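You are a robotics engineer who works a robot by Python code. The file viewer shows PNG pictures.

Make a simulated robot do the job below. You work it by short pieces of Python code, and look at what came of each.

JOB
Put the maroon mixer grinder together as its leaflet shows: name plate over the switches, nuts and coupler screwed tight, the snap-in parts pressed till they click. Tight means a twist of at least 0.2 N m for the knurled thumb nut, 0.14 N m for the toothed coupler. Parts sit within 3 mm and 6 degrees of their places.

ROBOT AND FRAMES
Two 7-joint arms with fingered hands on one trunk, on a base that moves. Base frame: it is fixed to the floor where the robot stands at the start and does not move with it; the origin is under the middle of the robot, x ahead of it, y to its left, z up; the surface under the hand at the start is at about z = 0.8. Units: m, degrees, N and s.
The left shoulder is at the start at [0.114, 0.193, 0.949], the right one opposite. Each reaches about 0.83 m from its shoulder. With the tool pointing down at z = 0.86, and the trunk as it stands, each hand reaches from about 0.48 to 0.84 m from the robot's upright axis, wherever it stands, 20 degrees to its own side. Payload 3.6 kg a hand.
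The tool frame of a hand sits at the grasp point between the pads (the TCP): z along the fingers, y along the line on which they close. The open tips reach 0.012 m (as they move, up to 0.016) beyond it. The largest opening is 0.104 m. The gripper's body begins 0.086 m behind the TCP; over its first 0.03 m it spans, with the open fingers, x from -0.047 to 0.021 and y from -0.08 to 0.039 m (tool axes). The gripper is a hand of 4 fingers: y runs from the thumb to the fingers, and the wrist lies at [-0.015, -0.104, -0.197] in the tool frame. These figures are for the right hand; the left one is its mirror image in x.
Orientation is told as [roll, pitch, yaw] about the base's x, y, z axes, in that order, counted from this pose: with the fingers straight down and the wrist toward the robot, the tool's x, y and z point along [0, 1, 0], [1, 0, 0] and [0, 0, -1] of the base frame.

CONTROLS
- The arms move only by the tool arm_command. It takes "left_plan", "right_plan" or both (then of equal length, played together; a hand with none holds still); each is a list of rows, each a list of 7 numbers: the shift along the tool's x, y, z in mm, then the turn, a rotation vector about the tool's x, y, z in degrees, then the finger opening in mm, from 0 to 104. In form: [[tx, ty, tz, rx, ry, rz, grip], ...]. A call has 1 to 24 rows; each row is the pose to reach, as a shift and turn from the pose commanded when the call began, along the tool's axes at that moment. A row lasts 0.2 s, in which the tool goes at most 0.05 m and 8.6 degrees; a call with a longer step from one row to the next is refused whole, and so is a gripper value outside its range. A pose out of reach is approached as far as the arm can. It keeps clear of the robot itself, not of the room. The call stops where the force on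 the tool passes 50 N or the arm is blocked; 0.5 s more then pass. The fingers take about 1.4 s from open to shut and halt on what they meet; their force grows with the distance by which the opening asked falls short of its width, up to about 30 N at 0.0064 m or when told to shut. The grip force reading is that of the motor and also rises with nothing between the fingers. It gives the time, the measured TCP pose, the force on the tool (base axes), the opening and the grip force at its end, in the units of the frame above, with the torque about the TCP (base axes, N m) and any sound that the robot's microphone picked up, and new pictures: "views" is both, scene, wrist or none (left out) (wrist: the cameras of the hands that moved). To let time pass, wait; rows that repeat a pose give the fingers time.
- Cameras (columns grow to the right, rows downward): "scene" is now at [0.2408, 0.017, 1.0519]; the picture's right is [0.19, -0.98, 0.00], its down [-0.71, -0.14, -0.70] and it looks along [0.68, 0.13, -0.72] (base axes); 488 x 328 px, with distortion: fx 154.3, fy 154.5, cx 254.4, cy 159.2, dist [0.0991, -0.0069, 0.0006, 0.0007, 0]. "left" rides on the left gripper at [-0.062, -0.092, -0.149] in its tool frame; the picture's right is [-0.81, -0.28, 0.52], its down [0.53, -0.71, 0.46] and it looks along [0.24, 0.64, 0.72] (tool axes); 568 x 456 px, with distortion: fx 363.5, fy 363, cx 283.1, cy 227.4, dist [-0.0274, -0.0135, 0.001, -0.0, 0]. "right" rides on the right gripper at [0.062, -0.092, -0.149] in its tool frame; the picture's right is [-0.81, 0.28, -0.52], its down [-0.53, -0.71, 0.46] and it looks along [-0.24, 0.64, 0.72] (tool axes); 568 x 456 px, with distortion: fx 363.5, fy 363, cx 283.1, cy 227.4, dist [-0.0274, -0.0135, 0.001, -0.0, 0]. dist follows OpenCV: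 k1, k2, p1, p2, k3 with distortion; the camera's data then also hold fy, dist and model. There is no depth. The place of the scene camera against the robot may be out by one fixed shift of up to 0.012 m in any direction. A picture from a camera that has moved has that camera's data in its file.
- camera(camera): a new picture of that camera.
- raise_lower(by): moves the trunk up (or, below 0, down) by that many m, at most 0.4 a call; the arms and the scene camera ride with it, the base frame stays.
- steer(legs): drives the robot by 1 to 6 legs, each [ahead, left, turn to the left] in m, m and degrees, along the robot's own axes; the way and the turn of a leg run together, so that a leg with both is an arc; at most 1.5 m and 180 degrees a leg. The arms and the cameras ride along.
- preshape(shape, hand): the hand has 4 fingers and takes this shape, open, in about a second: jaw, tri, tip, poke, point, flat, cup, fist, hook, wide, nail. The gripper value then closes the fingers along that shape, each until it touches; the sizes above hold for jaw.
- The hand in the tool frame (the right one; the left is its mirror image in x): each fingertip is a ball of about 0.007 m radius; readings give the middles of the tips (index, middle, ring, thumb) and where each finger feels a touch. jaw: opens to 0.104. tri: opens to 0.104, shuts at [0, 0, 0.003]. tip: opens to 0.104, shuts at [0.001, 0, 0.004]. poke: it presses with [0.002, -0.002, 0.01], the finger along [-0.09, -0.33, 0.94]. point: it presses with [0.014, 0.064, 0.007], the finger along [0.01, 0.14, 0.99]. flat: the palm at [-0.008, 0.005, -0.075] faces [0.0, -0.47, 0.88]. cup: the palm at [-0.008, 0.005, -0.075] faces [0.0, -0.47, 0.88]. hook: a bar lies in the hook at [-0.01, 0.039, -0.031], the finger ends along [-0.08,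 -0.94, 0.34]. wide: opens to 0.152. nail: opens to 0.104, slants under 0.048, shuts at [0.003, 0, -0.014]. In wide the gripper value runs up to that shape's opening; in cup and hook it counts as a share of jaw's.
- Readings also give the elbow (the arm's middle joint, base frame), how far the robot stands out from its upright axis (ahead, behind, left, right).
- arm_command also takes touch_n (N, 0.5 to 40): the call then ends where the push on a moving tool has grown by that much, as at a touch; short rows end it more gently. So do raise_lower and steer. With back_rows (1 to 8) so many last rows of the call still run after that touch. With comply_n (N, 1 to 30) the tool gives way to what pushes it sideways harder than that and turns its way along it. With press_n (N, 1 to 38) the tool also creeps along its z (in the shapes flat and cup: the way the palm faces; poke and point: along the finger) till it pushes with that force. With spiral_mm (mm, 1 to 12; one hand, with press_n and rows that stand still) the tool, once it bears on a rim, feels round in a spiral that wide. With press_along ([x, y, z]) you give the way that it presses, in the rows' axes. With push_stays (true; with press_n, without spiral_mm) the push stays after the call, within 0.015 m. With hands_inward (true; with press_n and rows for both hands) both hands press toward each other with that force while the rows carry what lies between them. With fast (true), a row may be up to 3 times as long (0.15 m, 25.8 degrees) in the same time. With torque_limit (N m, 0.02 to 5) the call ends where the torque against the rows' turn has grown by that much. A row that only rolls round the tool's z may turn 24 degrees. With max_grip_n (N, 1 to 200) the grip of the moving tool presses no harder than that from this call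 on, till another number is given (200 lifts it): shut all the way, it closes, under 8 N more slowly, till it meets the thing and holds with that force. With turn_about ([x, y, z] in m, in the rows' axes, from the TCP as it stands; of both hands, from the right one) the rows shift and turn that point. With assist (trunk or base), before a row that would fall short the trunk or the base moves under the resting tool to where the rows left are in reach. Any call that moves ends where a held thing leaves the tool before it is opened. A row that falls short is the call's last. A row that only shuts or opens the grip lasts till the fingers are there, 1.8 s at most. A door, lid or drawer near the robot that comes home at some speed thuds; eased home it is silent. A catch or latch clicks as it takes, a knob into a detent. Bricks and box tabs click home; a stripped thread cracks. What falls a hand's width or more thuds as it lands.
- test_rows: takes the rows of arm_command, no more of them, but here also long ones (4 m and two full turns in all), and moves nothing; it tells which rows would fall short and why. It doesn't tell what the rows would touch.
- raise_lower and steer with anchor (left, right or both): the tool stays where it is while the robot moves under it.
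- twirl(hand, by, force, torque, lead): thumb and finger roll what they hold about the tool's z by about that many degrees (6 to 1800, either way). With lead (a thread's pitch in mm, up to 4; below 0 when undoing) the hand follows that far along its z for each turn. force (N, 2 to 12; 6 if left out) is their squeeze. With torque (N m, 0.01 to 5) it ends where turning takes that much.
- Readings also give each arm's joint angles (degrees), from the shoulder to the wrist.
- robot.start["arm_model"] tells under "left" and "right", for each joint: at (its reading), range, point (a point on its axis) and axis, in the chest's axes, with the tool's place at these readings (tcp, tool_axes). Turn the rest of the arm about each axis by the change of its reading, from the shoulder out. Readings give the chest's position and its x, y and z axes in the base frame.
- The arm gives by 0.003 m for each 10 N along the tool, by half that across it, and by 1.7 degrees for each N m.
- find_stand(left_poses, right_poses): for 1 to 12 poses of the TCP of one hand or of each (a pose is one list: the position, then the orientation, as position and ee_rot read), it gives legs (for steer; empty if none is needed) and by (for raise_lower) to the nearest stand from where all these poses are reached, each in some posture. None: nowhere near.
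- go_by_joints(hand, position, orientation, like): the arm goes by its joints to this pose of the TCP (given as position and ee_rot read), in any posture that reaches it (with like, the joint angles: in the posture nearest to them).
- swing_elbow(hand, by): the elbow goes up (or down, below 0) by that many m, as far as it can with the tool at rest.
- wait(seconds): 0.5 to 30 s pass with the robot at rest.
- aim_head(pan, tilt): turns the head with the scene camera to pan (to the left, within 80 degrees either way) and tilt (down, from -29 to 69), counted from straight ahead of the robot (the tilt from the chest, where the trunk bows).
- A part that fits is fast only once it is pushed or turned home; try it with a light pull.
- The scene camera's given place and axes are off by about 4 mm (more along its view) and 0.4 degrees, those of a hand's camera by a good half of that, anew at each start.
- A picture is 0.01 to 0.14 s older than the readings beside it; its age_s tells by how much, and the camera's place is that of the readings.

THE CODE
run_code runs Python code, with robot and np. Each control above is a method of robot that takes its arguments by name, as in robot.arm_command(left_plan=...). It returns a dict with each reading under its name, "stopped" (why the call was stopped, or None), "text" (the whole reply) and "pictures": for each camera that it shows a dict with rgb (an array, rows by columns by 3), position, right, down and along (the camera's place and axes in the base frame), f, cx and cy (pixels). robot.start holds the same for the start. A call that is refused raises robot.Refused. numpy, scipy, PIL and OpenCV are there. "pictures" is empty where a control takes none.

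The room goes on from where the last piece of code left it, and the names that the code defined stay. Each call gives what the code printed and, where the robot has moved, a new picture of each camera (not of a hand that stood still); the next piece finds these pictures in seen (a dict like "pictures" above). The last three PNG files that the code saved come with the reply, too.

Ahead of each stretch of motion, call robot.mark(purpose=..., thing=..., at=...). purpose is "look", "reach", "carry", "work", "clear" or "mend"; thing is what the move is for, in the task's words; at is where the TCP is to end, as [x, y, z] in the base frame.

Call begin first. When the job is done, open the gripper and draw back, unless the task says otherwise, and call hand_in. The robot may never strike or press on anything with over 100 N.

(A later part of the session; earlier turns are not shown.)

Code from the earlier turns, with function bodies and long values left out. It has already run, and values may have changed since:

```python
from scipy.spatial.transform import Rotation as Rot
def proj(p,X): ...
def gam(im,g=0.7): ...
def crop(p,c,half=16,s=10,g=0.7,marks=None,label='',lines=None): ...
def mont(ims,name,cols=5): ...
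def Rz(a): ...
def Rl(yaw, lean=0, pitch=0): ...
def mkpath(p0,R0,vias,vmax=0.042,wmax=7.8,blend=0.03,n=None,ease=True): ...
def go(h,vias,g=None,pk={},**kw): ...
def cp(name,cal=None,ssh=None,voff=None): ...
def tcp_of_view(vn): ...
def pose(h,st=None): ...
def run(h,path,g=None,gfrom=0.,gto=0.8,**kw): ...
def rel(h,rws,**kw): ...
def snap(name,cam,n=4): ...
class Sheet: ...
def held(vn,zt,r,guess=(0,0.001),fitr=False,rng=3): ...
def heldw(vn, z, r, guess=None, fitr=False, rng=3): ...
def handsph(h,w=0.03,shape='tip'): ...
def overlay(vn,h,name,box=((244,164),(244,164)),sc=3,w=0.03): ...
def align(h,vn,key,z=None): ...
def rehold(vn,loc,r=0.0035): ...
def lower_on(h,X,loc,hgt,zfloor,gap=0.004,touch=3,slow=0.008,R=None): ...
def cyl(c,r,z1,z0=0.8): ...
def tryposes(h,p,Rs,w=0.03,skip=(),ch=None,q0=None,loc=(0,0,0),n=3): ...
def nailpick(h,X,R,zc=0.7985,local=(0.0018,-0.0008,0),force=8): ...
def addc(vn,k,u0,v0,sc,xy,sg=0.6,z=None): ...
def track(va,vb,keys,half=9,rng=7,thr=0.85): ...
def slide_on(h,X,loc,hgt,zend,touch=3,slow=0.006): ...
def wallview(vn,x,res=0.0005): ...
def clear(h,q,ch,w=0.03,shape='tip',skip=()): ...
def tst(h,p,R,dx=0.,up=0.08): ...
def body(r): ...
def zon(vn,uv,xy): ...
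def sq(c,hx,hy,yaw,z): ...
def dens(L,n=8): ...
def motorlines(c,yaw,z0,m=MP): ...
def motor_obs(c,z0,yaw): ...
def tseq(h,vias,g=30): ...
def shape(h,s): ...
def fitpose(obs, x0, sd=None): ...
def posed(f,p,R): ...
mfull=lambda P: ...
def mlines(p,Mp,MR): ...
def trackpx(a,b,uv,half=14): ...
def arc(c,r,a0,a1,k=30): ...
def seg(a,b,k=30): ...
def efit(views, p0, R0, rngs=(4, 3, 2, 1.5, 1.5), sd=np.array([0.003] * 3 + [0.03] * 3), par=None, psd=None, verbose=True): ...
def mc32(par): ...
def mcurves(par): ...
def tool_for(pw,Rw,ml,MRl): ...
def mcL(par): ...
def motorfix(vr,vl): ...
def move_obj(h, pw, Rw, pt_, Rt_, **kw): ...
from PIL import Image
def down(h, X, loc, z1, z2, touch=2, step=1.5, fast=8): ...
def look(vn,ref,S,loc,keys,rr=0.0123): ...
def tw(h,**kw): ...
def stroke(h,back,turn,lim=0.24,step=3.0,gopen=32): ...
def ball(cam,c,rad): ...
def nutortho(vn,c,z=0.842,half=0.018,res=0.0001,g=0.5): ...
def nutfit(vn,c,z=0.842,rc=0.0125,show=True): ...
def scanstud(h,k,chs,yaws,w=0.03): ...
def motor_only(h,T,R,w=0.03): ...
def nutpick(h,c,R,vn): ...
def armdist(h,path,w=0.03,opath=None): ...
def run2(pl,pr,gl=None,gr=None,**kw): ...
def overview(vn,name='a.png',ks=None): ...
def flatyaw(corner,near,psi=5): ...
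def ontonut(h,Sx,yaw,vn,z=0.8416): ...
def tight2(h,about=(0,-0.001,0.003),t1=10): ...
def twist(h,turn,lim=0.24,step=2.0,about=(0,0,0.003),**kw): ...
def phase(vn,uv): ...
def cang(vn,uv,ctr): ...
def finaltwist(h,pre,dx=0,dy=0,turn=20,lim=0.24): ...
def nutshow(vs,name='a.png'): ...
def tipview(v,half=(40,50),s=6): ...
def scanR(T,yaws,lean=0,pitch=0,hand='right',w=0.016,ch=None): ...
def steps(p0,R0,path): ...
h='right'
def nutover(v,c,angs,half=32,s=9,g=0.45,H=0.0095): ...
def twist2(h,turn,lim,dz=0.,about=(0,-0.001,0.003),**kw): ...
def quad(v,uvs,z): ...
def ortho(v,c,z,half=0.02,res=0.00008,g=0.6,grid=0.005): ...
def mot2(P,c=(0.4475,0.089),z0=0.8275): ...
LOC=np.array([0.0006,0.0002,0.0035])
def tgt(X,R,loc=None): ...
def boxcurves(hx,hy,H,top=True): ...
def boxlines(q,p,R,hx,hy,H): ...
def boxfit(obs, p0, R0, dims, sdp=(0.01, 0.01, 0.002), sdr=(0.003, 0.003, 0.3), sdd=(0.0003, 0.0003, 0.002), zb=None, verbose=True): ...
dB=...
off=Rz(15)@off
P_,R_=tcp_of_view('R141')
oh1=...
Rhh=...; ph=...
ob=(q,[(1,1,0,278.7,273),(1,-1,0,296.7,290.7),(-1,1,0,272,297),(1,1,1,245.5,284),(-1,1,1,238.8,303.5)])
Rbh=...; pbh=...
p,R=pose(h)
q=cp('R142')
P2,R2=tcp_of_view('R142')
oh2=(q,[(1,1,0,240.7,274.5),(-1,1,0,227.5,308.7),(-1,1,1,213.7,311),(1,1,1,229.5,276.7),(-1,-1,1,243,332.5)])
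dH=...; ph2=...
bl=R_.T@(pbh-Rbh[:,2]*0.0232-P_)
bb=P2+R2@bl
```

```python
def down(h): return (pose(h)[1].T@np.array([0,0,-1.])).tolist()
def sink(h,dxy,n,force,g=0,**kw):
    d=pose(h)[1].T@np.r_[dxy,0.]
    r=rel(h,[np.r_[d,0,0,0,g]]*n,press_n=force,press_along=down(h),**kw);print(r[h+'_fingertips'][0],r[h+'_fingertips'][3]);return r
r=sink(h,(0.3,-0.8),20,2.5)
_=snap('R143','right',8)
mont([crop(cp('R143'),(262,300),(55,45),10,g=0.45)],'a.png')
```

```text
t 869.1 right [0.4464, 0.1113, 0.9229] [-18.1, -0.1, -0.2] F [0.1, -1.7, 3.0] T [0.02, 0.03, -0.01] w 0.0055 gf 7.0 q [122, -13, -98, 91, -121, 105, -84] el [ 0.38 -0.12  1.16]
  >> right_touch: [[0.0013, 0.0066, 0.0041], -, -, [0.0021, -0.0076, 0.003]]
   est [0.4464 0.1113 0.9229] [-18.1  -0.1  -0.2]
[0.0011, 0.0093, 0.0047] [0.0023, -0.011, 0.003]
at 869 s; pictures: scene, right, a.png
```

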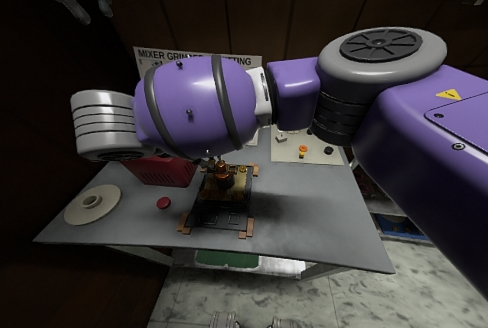

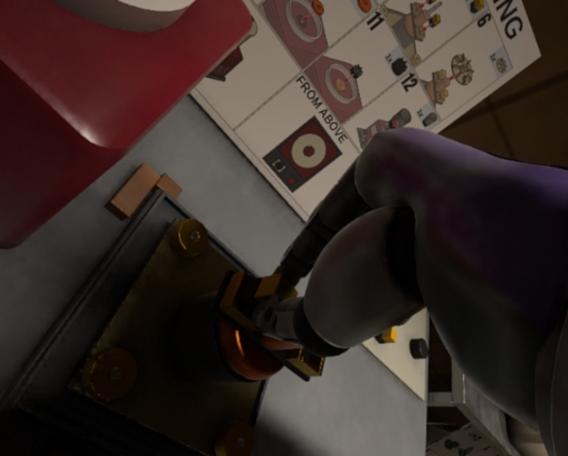

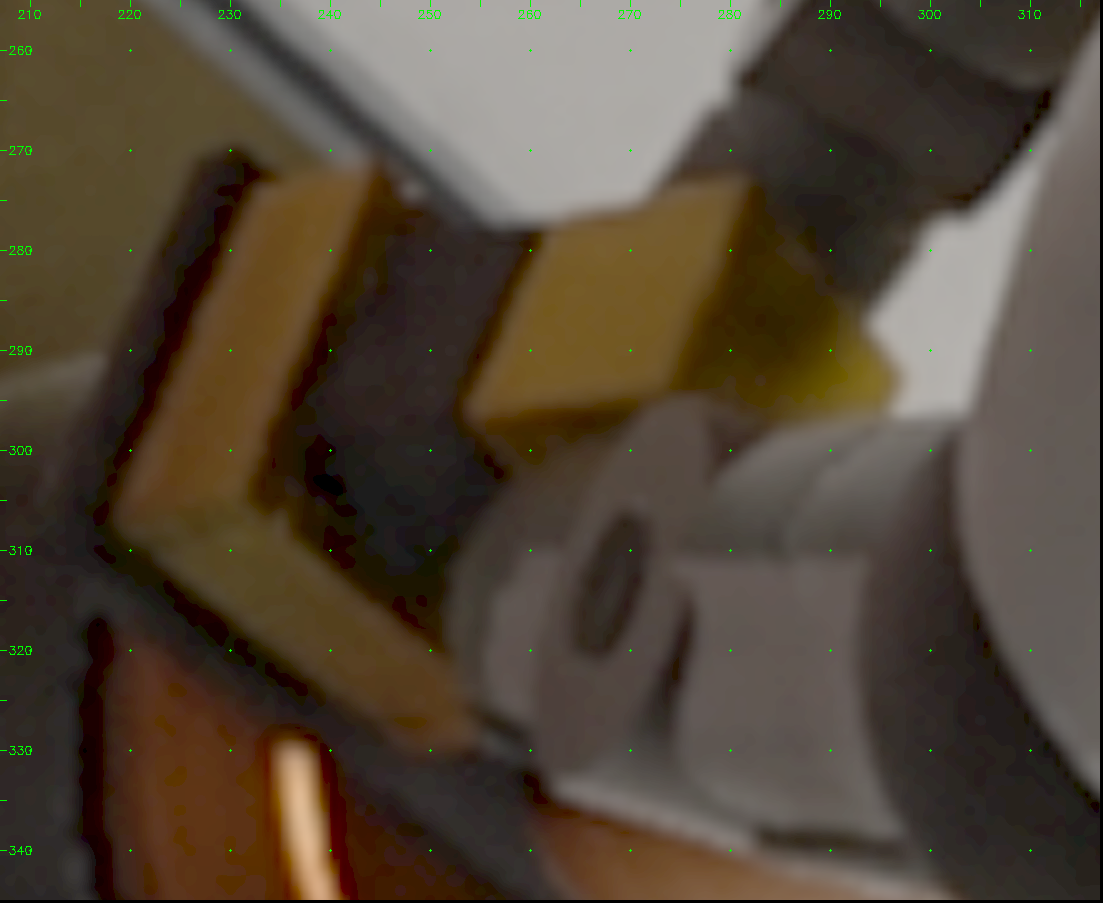

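```python
_=snap('R143','right',24)
q=cp('R143');P3,R3=tcp_of_view('R143')
oh3=(q,[(1,1,0,244.8,271),(-1,1,0,231.5,305.7),(-1,1,1,217.7,308),(1,1,1,233.3,273.2),(-1,-1,1,247.5,330.3)])
ph3,Rhh3,_=boxfit([oh3],(0.4475,0.115,0.9025),Rz(0.5),(0.0108,0.0117,0.0102),sdp=(.01,.01,.0003),sdr=(.003,.003,.02),sdd=(.0001,.0001,.0004))
ob=(q,[(1,1,0,282.7,272),(1,-1,0,297.3,293),(-1,1,0,274,294),(1,1,0.55,261.7,277),(-1,1,0.55,253,296.7)])
pb3,Rb3,_=boxfit([ob],P3+off,Rz(0),(0.0065,0.0076,0.0232),sdp=(.001,.003,.002),sdr=(.2,.06,.1),sdd=(.0001,.0001,.0001))
print('bottom',pb3-Rb3[:,2]*0.0232)
mont([crop(q,(255,300),(45,40),8,g=0.35),crop(q,(255,300),(45,40),8,g=0.4,lines=boxlines(q,ph3,Rhh3,0.0079,0.009,0.0)+boxlines(q,pb3,Rb3,*dB))],'a.png')
```

```text
box top [0.4478 0.1126 0.9025] rpy [ 0. -0.  1.] dims [21.7 23.3 10.2] rms 0.47
box top [0.4476 0.1124 0.926 ] rpy [ 6.2  2.3 -4.3] dims [13.1 15.3 23.2] rms 0.42
bottom [0.4469 0.1149 0.9029]
at 869 s; pictures: a.png
```

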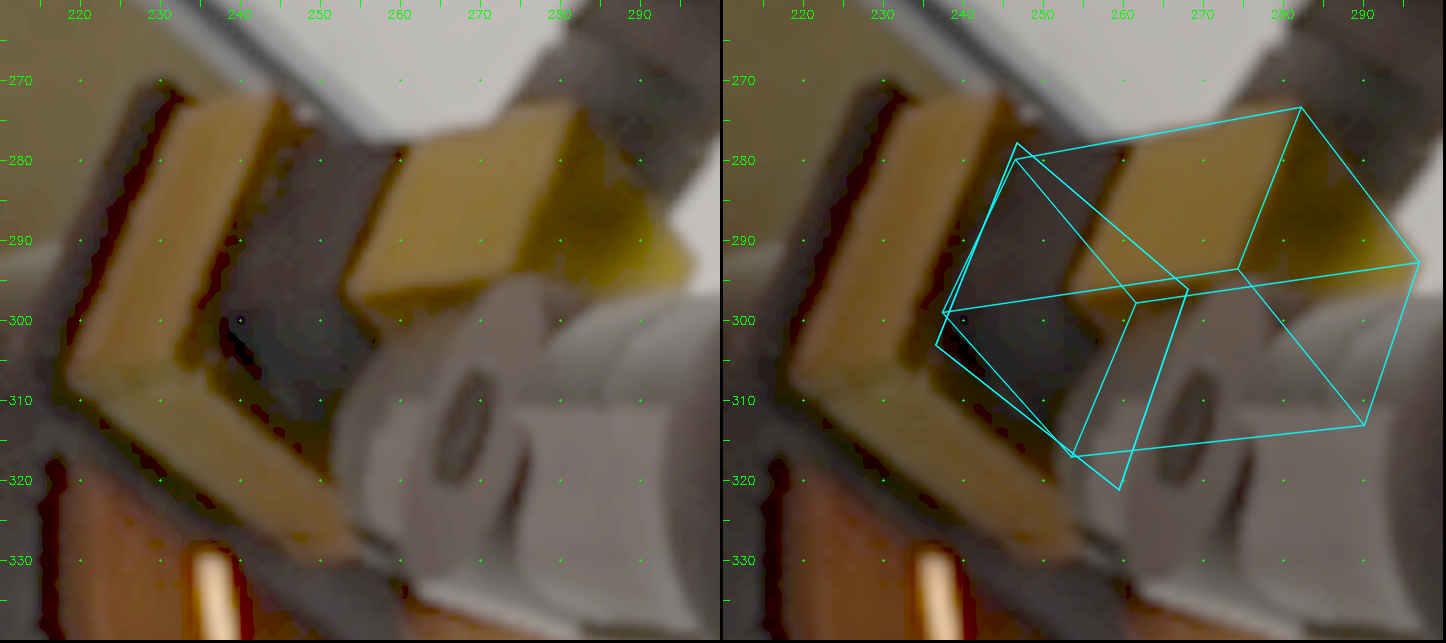

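```python
robot.mark(purpose='mend',thing='brush',at=[0.4466,0.1112,0.9255])
p,R=pose(h);pc=p+R@LOC
Rc=Rz(2.5)@Rot.from_euler('x',-6,degrees=True).as_matrix();R2=Rc@R
pc2=pc+[0.0003,-0.0003,0.0028]
r=run(h,[(p+[0,0,0.002],R),(pc2-R2@LOC,R2),(pc2-R2@LOC,R2)],0)
_=snap('R144','right',24)
mont([crop(cp('R144'),(258,300),(50,42),11,g=0.38)],'a.png')
```

```text
t 870.2 right [0.4466, 0.1132, 0.9257] [-24.0, 0.1, 2.5] F [0.3, 0.6, 0.1] T [0.04, 0.0, 0.01] w 0.0052 gf 7.2 q [121, -16, -99, 87, -122, 108, -90] el [ 0.38 -0.11  1.16]
  >> right_touch: [[0.001, 0.0065, 0.0039], -, -, [0.0004, -0.0074, 0.0039]]
   est [0.4469 0.1125 0.9256] [-24.06  -0.06   2.4 ]
at 870 s; pictures: scene, right, a.png
```

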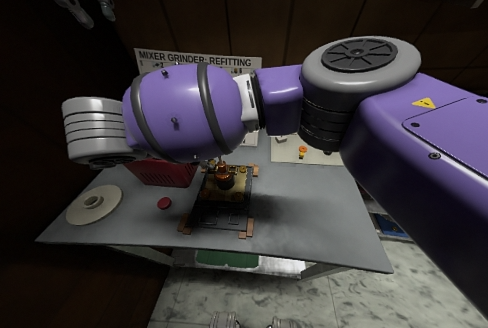

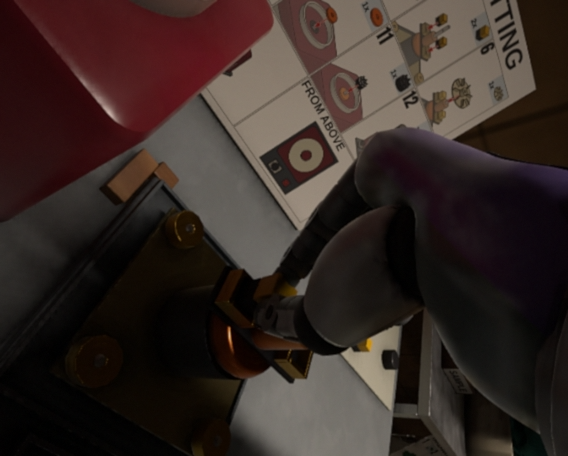

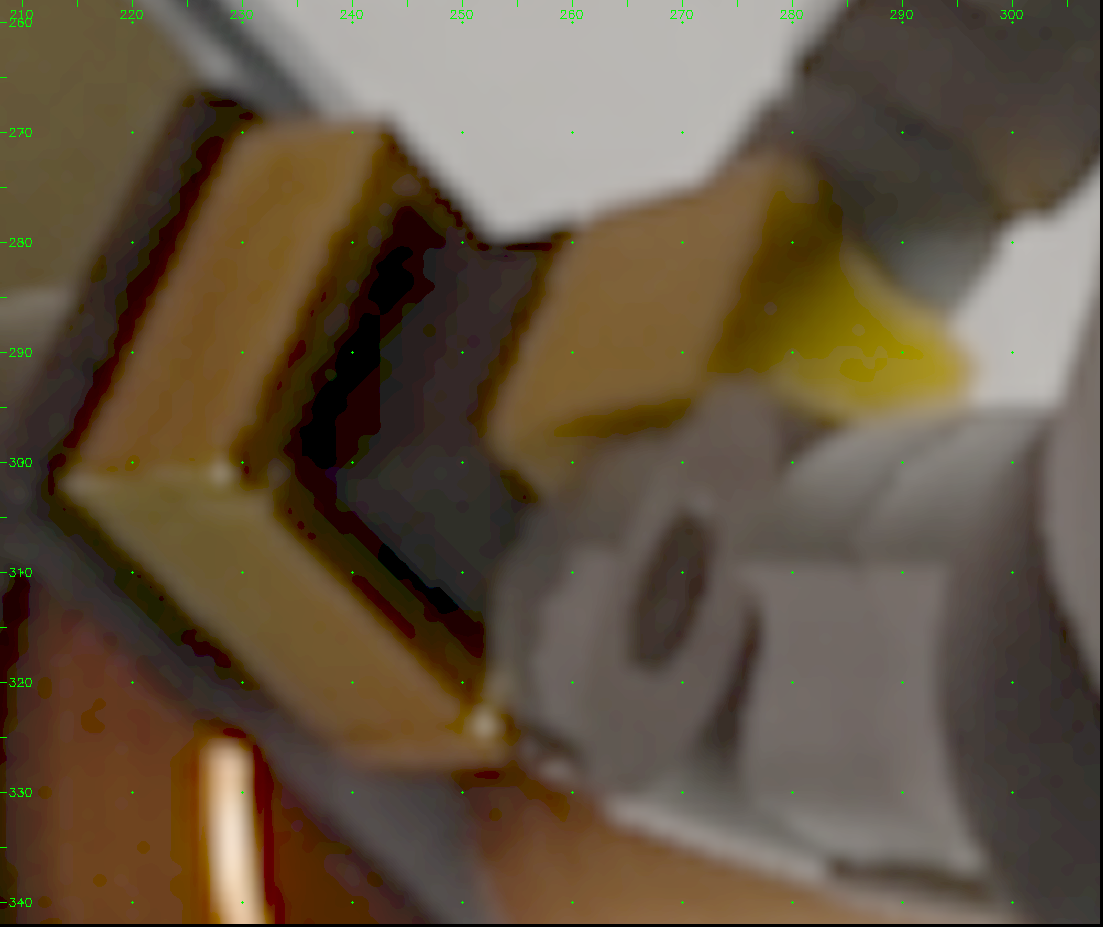

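```python
q=cp('R144');P4,R4=tcp_of_view('R144')
oh4=(q,[(1,1,0,243.3,268.8),(-1,1,0,228.7,301.5),(-1,1,1,212.7,302),(1,1,1,229.3,269.5),(-1,-1,1,239,327.7),(-1,-1,0,254.5,327)])
ph4,Rhh4,_=boxfit([oh4],(0.4475,0.115,0.9025),Rz(0.5),(0.0108,0.0117,0.0102),sdp=(.01,.01,.0003),sdr=(.003,.003,.02),sdd=(.0001,.0001,.0004))
ob=(q,[(1,1,0,280,271),(1,-1,0,297,291.5),(-1,1,0,272,292.5),(1,1,0.55,259.3,278.7),(-1,1,0.55,251.5,298.3),(-1,1,1,238,302.5)])
pb4,Rb4,_=boxfit([ob],P4+off,Rz(0),(0.0065,0.0076,0.0232),sdp=(.001,.003,.002),sdr=(.2,.1,.1),sdd=(.0001,.0001,.0001))
print('bottom',pb4-Rb4[:,2]*0.0232)
mont([crop(q,(255,300),(45,40),8,g=0.35),crop(q,(255,300),(45,40),8,g=0.4,lines=boxlines(q,ph4,Rhh4,0.0079,0.009,0.0)+boxlines(q,pb4,Rb4,*dB))],'a.png')
```

```text
box top [0.4487 0.1119 0.9025] rpy [ 0.1 -0.   0.7] dims [21.6 23.4 10.7] rms 0.55
box top [0.4477 0.114  0.9284] rpy [-5.7  4.9 -2.2] dims [13.1 15.3 23.2] rms 0.58
bottom [0.4456 0.1118 0.9054]
at 870 s; pictures: a.png
```

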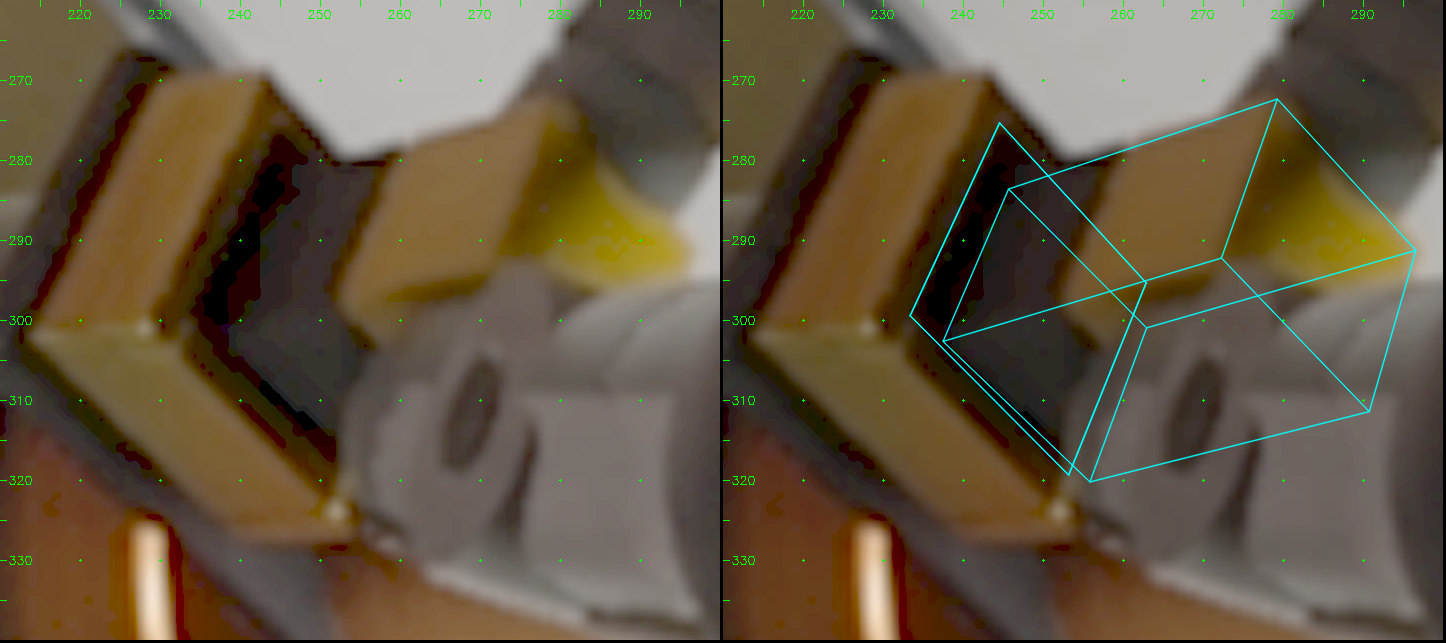

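```python
p,R=pose(h);pc=p+R@LOC
R2=Rl(1,-18)
pc2=pc+[0.0024,-0.0012,0.0]
r=run(h,[(pc2-R2@LOC,R2),(pc2-R2@LOC,R2)],0)
_=snap('R145','right',24)
mont([crop(cp(v),(258,300),(46,40),8,g=0.38,label=v) for v in ('R142','R145')],'a.png')
```

```text
t 870.9 right [0.449, 0.1112, 0.9259] [-17.8, 0.1, 0.9] F [0.9, -0.2, -0.2] T [0.02, 0.0, 0.02] w 0.0051 gf 7.3 q [120, -12, -97, 92, -123, 106, -86] el [ 0.38 -0.13  1.16]
  >> right_touch: [[0.0007, 0.0055, 0.0037], -, -, [0.0009, -0.0078, 0.003]]
   est [0.4491 0.1109 0.9255] [-17.96   0.02   0.98]
at 871 s; pictures: scene, right, a.png
```

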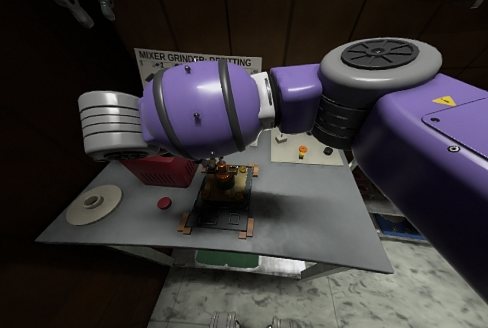

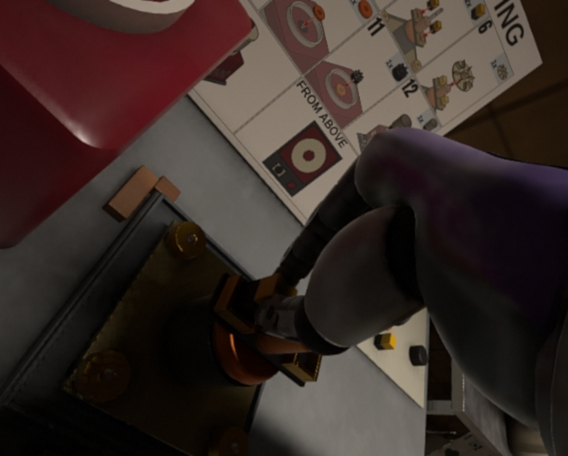

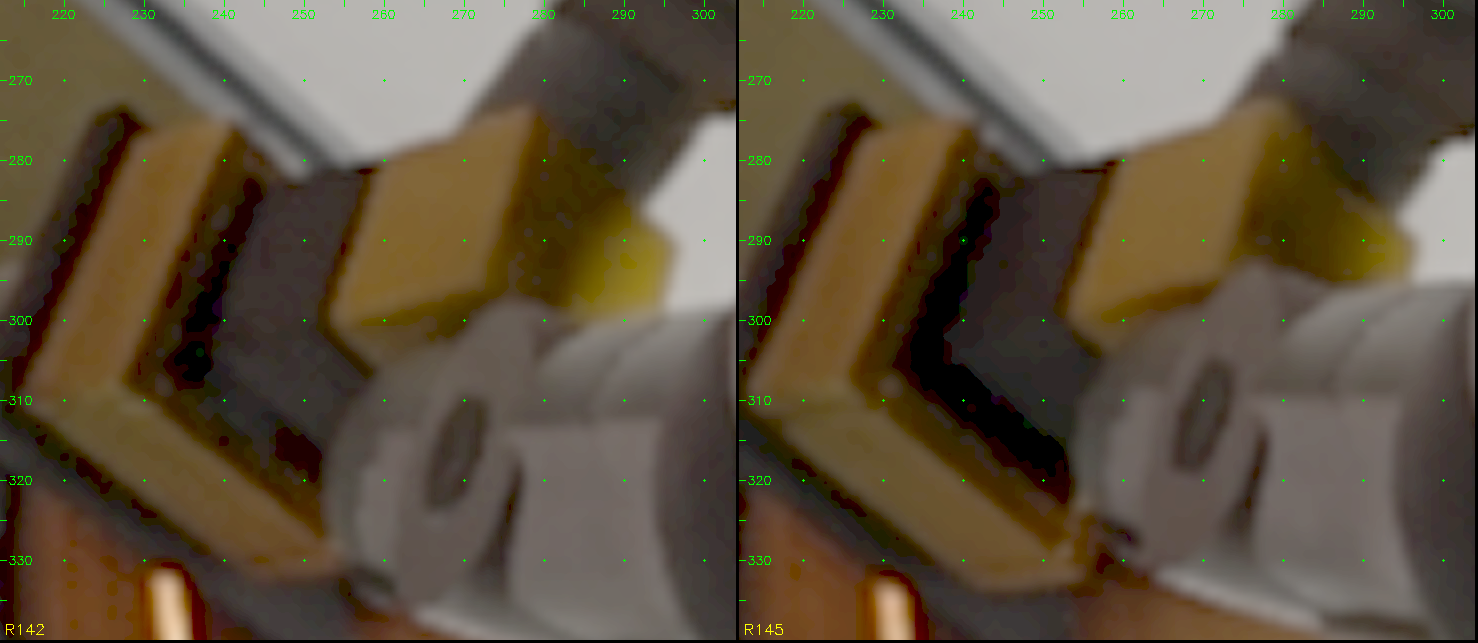

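```python
robot.mark(purpose='carry',thing='brush',at=[0.449,0.111,0.913])
r=sink(h,(0,0),18,2.5)
_=snap('R146','right',8)
mont([crop(cp('R146'),(262,300),(55,45),10,g=0.45)],'a.png')
```

```text
t 874.8 right [0.4484, 0.1112, 0.9232] [-17.8, 0.0, 0.9] F [-0.5, -0.9, 1.4] T [-0.03, -0.01, 0.02] w 0.005 gf 6.8 q [120, -12, -97, 91, -123, 106, -86] el [ 0.38 -0.13  1.15]
  >> right_touch: [[0.0012, 0.0068, 0.0041], -, -, [0.0029, -0.0069, 0.0029]]
   est [0.4484 0.1112 0.9232] [-17.8   0.    0.9]
[0.0022, 0.0081, 0.0045] [0.0042, -0.0093, 0.0031]
at 875 s; pictures: scene, a.png
```

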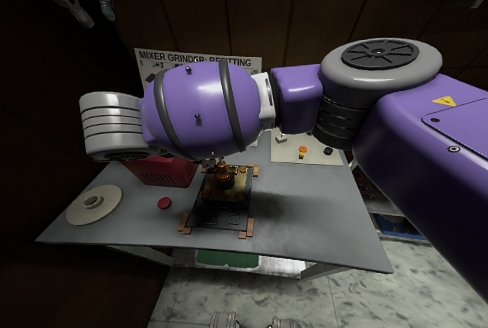

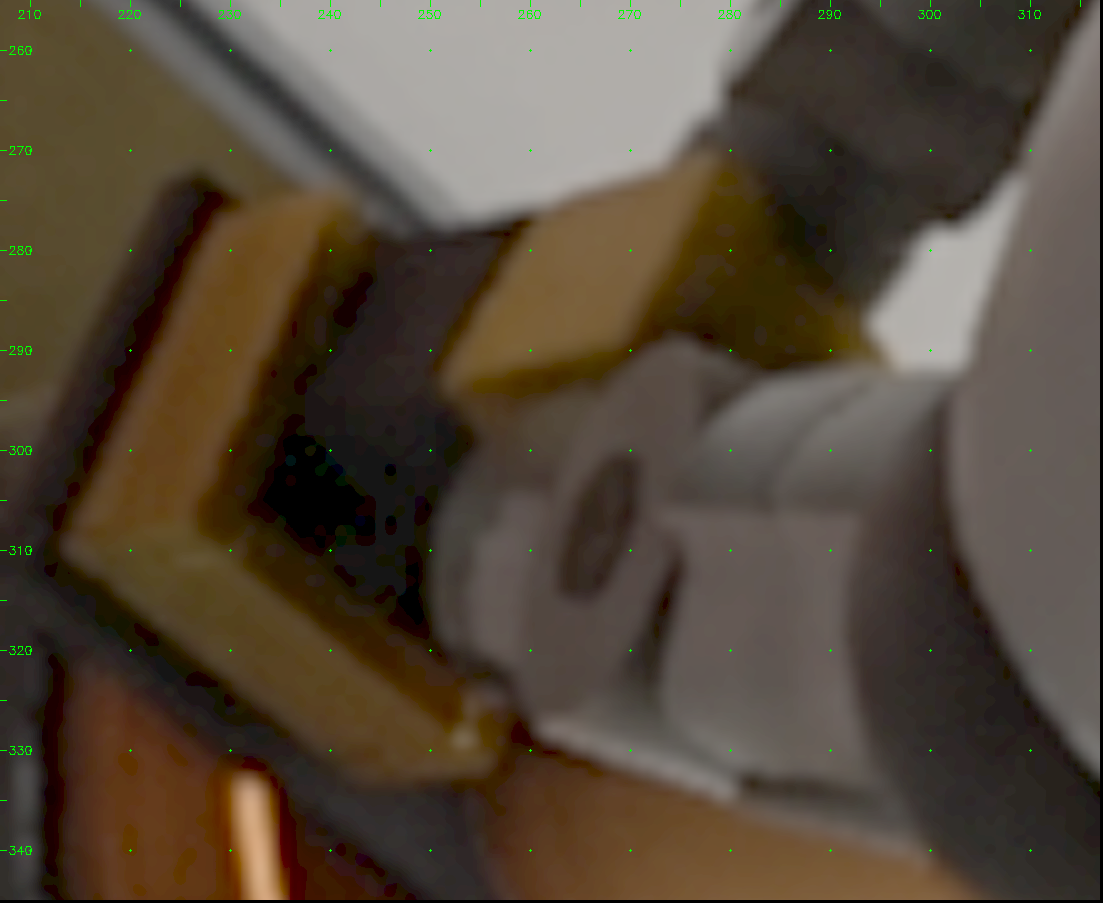

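```python
_=snap('R146','right',32);_=snap('L41','left',8);_=snap('S20','scene',24)
X=np.array([[0.448,0.113,0.91]])
print(proj(cp('L41'),X),proj(cp('S20'),X))
mont([crop(cp('R146'),(258,298),(46,40),8,g=0.3),crop(cp('S20'),proj(cp('S20'),X)[0],(23,20),16,g=0.5)],'a.png')
Image.fromarray(gam(cp('L41')['rgb'],0.7)).save('b.png')
```

```text
[[593.5492 386.2101]] [[212.5109 165.5409]]
at 875 s; pictures: a.png, b.png
```

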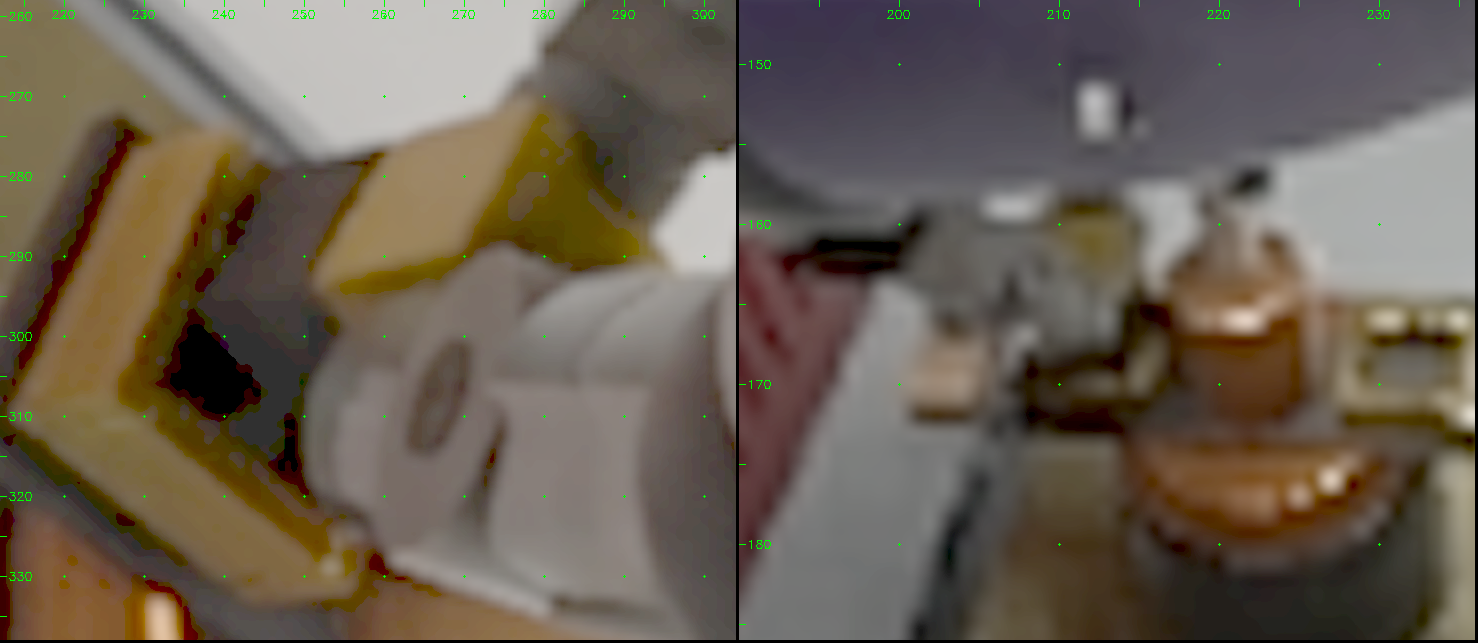

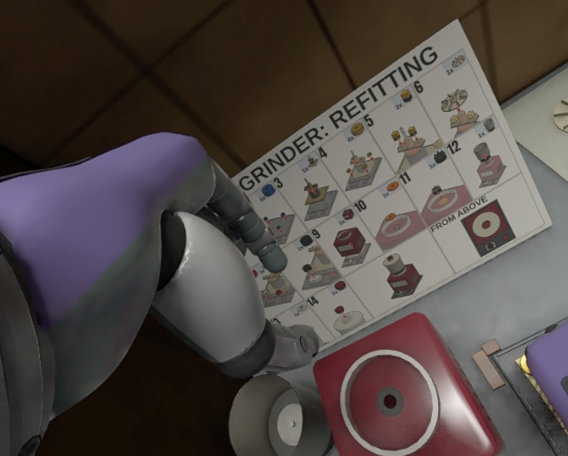

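```python
robot.mark(purpose='mend',thing='brush',at=[0.4472,0.111,0.926])
p,R=pose(h)
r=run(h,[(p+[0,0,0.002],R),(p+[-0.0012,-0.0003,0.003],R)],0,max_grip_n=6)
print(r['right_fingertips'])
_=snap('R147','right',24)
mont([crop(cp(v),(258,300),(46,40),8,g=0.36,label=v) for v in ('R145','R147')],'a.png')
```

```text
t 875.6 right [0.4485, 0.1106, 0.9253] [-17.8, 0.1, 1.0] F [0.2, 0.4, 0.0] T [-0.03, -0.02, 0.01] w 0.0051 gf 5.6 q [121, -12, -97, 92, -123, 106, -86] el [ 0.38 -0.13  1.16]
  >> right_touch: [[0.0006, 0.0057, 0.005], -, -, [0.0032, -0.008, 0.0029]]
   est [0.4481 0.1105 0.9266] [-17.79  -0.03   0.95]
[[0.0007, 0.0074, 0.0039], [-0.0085, -0.0017, -0.0588], [-0.026, -0.0039, -0.0666], [0.0034, -0.0103, 0.003]]
at 876 s; pictures: scene, a.png
```

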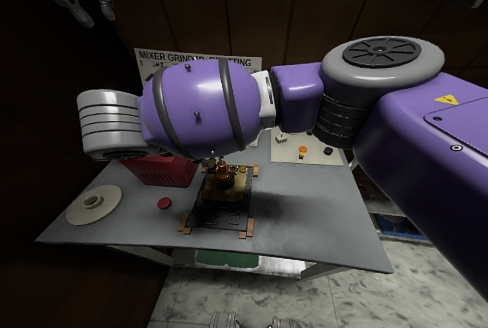

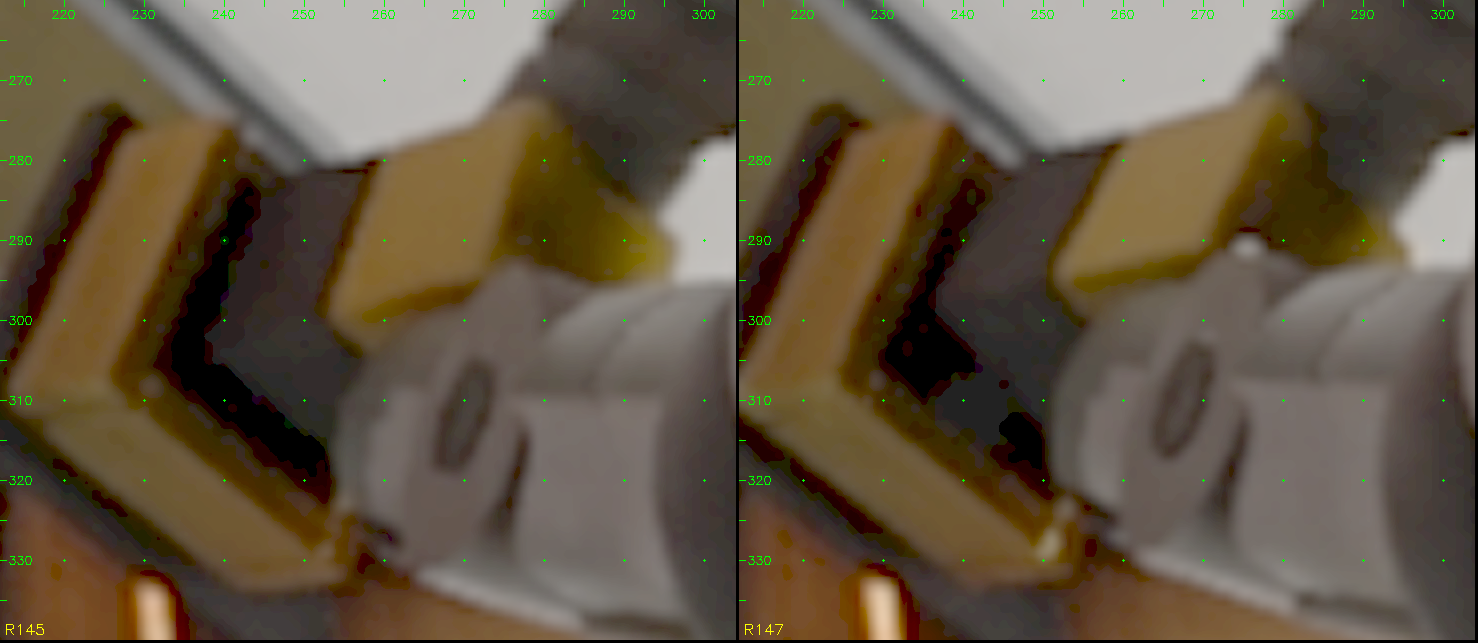

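```python
def fitpair(v,oh,ob,ztop=0.9025,c0=(0.4475,0.113),show=True):
    q=cp(v);P,Rr=tcp_of_view(v)
    ph,Rh_,_=boxfit([(q,oh)],np.r_[c0,ztop],Rz(0.5),(0.0108,0.0117,0.0102),sdp=(.01,.01,.0002),sdr=(.003,.003,.01),sdd=(.0001,.0001,.0004))
    pb,Rb_,_=boxfit([(q,ob)],P+off,Rz(0),(0.0065,0.0076,0.0232),sdp=(.0015,.003,.0015),sdr=(.08,.06,.3),sdd=(.0001,.0001,.0001))
    bb=pb-Rb_[:,2]*0.0232;print('TCP',P.round(4),'bottom',bb.round(4),'holder-bottom',((ph-bb)*1000).round(1))
    if show: mont([crop(q,(255,300),(45,40),8,g=0.35),crop(q,(255,300),(45,40),8,g=0.4,lines=boxlines(q,ph,Rh_,0.0079,0.009,0.0)+boxlines(q,pb,Rb_,*dB))],'a.png')
    return ph,pb,Rb_,bb
_=fitpair('R145',[(1,1,0,240,274.7),(-1,1,0,226.3,309),(-1,1,1,212.3,311.3),(1,1,1,228.3,276.7),(-1,-1,1,242,333.5),(-1,-1,0,255.5,331.5)],[(1,1,0,279.7,272),(1,-1,0,297,290.7),(-1,1,0,273,294),(1,1,.55,259.3,279.3),(-1,1,.55,253,299.5),(-1,1,1,238.3,304)],show=False)
_=fitpair('R147',[(1,1,0,238.5,274.3),(-1,1,0,224.3,308.7),(-1,1,1,210.5,311),(1,1,1,226.8,276.3),(-1,-1,1,240,333.3),(-1,-1,0,254,331.3)],[(1,1,0,279.5,270.5),(1,-1,0,296.5,293),(-1,1,0,270,290.5),(1,1,.55,259.5,277.7),(-1,1,.55,250.7,295),(-1,1,1,236.7,299),(1,1,1,245.5,282)])
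```

```text
box top [0.4484 0.1118 0.9025] rpy [ 0.  -0.   1.2] dims [21.6 23.2 10.4] rms 0.51
box top [0.4506 0.1116 0.9284] rpy [1.2 5.6 0.2] dims [13.1 15.3 23.2] rms 0.37
TCP [0.4493 0.111  0.9255] bottom [0.4483 0.1121 0.9053] holder-bottom [ 0.1 -0.3 -2.8]
box top [0.4476 0.1119 0.9025] rpy [ 0.1 -0.   1.1] dims [21.7 23.2 10.5] rms 0.52
box top [0.4494 0.1123 0.9292] rpy [ 0.6  4.  -7.9] dims [12.9 15.4 23.2] rms 0.52
TCP [0.4483 0.1108 0.9266] bottom [0.4478 0.1128 0.9061] holder-bottom [-0.2 -0.8 -3.6]
at 876 s; pictures: a.png
```

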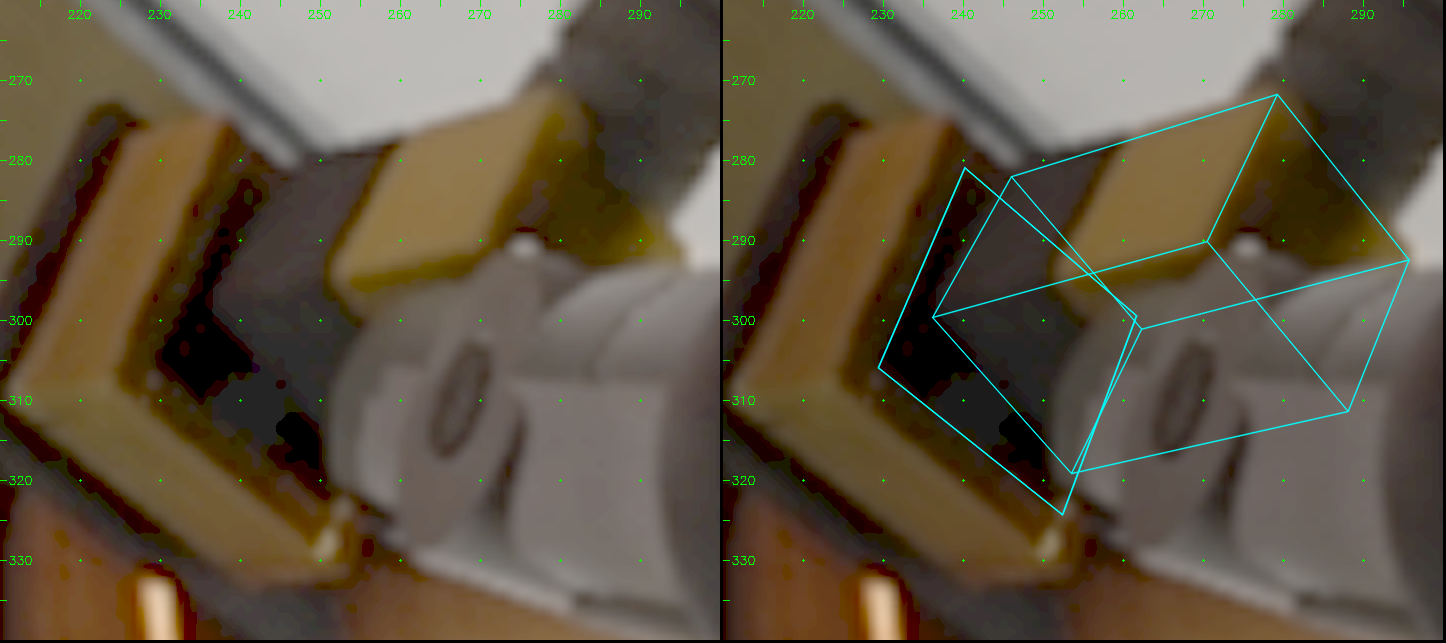

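```python
ph,pb_,Rb_,bb=_
p,R=pose(h)
Rc=Rot.from_euler('x',-4.5,degrees=True).as_matrix()@Rz(8.5)
b2=np.r_[ph[:2]+[-0.0013,-0.0016],bb[2]]
p2=b2+Rc@(p-bb);R2=Rc@R
r=run(h,mkpath(p,R,[(p2,R2)],n=2),0)
r=sink(h,(0,0),12,2.0)
_=snap('R148','right',24)
mont([crop(cp(v),(258,300),(46,40),8,g=0.36,label=v) for v in ('R147','R148')],'a.png')
```

```text
t 876.4 right [0.4471, 0.1094, 0.927] [-22.6, 0.9, 9.3] F [0.1, 0.0, 0.4] T [0.04, -0.02, 0.01] w 0.0054 gf 5.8 q [122, -12, -99, 93, -123, 104, -94] el [ 0.38 -0.13  1.16]
  >> right_touch: [[0.0007, 0.006, 0.0043], -, -, [0.003, -0.0078, 0.0023]]
   est [0.4471 0.1099 0.9268] [-22.3    0.72   9.41]
t 879.2 right [0.4462, 0.1109, 0.9222] [-22.5, 0.8, 9.1] F [0.8, 0.4, 2.1] T [-0.02, -0.03, 0.0] w 0.0043 gf 6.1 q [122, -13, -99, 93, -123, 103, -93] el [ 0.38 -0.13  1.16]
  >> right_touch: [[0.0005, 0.0069, 0.0045], -, -, [0.0022, -0.007, 0.0027]]
   est [0.4462 0.1109 0.9222] [-22.5   0.8   9.1]
[0.0007, 0.0074, 0.0039] [0.002, -0.0093, 0.0027]
at 879 s; pictures: scene, right, a.png
```

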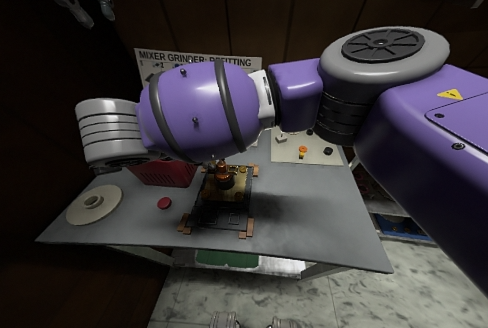

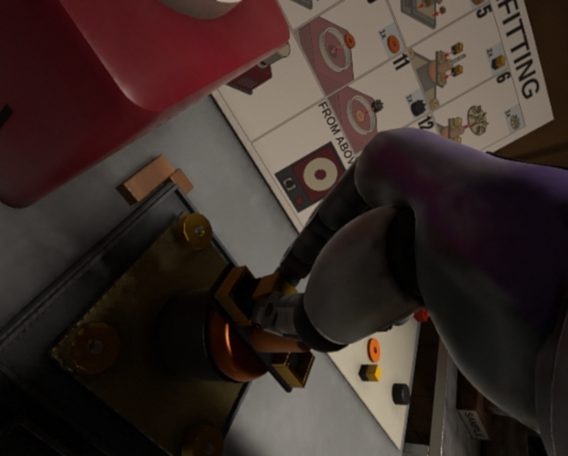

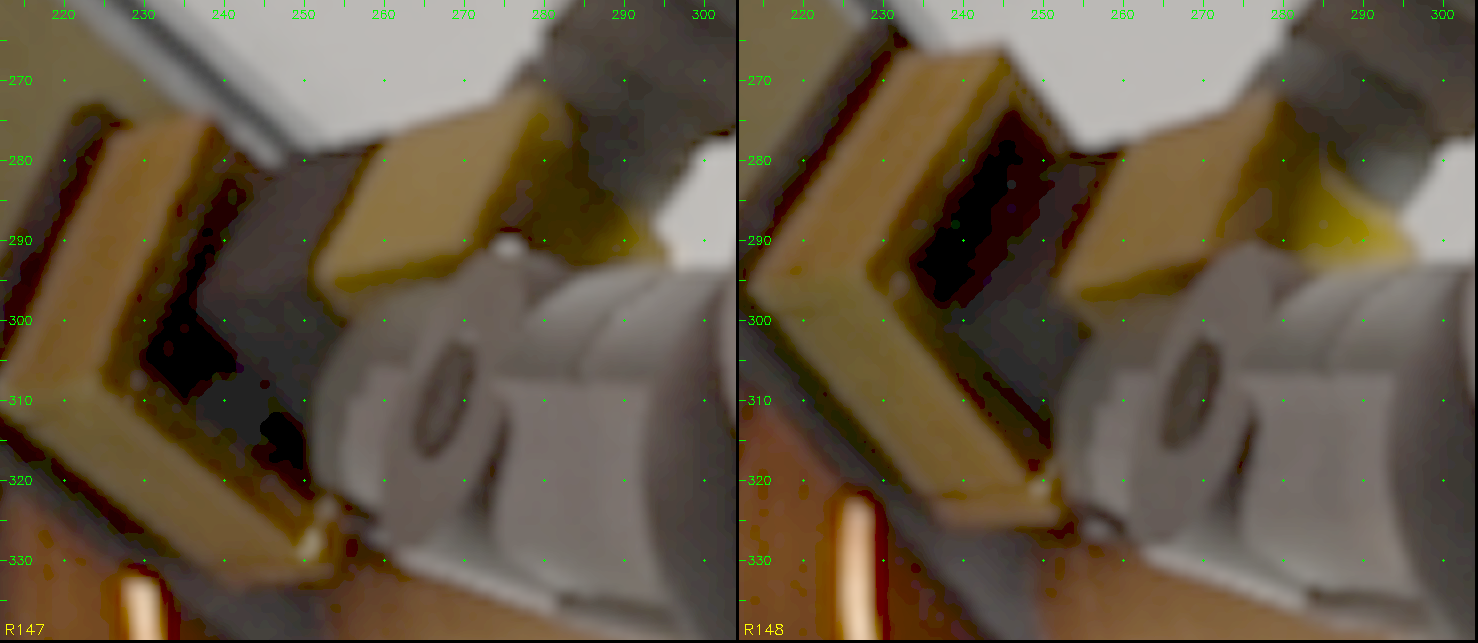

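```python
_=fitpair('R148',[(1,1,0,245.2,265.7),(-1,1,0,228,295),(-1,1,1,212.7,296),(1,1,1,232,267),(-1,-1,1,237,325.7),(-1,-1,0,253,324.5)],[(1,1,0,280,270.7),(1,-1,0,297,293),(-1,1,0,270.7,292),(1,1,.55,260,278.5),(-1,1,.55,251.3,296.7),(-1,1,1,238,300.5)],show=False)
R=pose(h)[1]
rws=[np.r_[R.T@(np.array([1.2,3.0,0])*min(1,(i+1)/10)),0,0,0,0] for i in range(14)]
r=rel(h,rws,press_n=1.8,press_along=down(h));print(r['right_fingertips'])
_=snap('R149','right',24)
mont([crop(cp(v),(258,300),(46,40),8,g=0.36,label=v) for v in ('R148','R149')],'a.png')
```

```text
box top [0.4472 0.1142 0.9024] rpy [0.1 0.  0.9] dims [21.4 23.2 10.7] rms 0.60
box top [0.4475 0.1125 0.9249] rpy [-4.9  3.4  1.8] dims [13.  15.4 23.2] rms 0.65
TCP [0.4465 0.1112 0.9225] bottom [0.4462 0.1105 0.9018] holder-bottom [1.  3.7 0.7]
t 882.1 right [0.4474, 0.1128, 0.9221] [-22.5, 0.8, 9.1] F [-1.1, -0.5, 1.4] T [-0.03, 0.01, -0.01] w 0.0048 gf 5.8 q [122, -13, -99, 92, -123, 103, -94] el [ 0.38 -0.13  1.16]
  >> right_touch: [[0.0005, 0.0071, 0.0042], -, -, [0.0016, -0.0072, 0.0026]]
   est [0.4474 0.1128 0.9221] [-22.5   0.8   9.1]
[[0.0007, 0.0074, 0.0039], [-0.0085, -0.0017, -0.0588], [-0.026, -0.0039, -0.0666], [0.002, -0.0093, 0.0027]]
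at 882 s; pictures: scene, a.png
```

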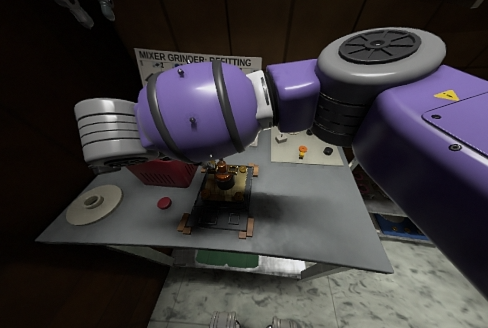

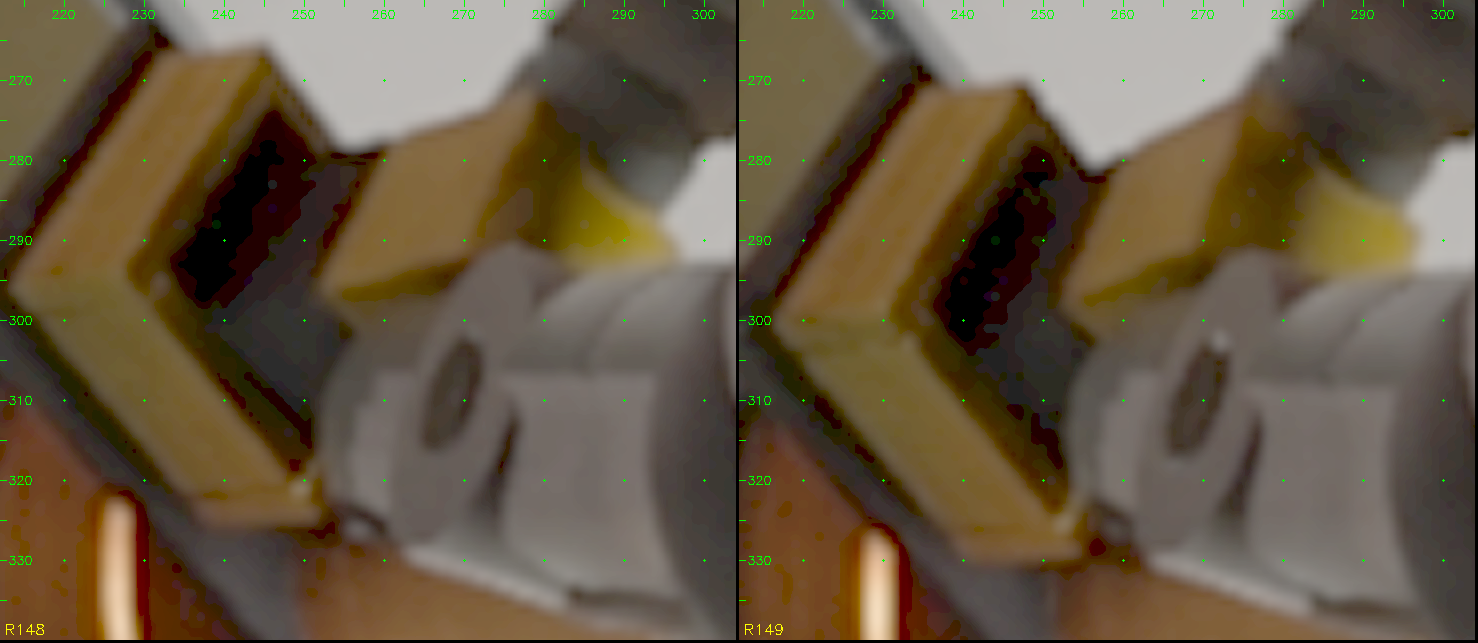

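```python
p,R=pose(h)
r=run(h,[(p+[0,0,0.0022],R)],0)
_=snap('R150','right',24)
mont([crop(cp(v),(258,300),(46,40),8,g=0.36,label=v) for v in ('R149','R150')],'a.png')
```

```text
t 882.8 right [0.4469, 0.1132, 0.9234] [-22.5, 0.8, 9.1] F [-0.1, 1.8, 0.5] T [-0.03, -0.01, 0.0] w 0.0048 gf 5.8 q [121, -13, -98, 92, -124, 105, -94] el [ 0.38 -0.13  1.15]
  >> right_touch: [[0.0009, 0.0063, 0.0037], -, -, [0.0021, -0.0074, 0.003]]
   est [0.4477 0.1128 0.9246] [-22.51   0.79   9.14]
at 883 s; pictures: scene, a.png
```

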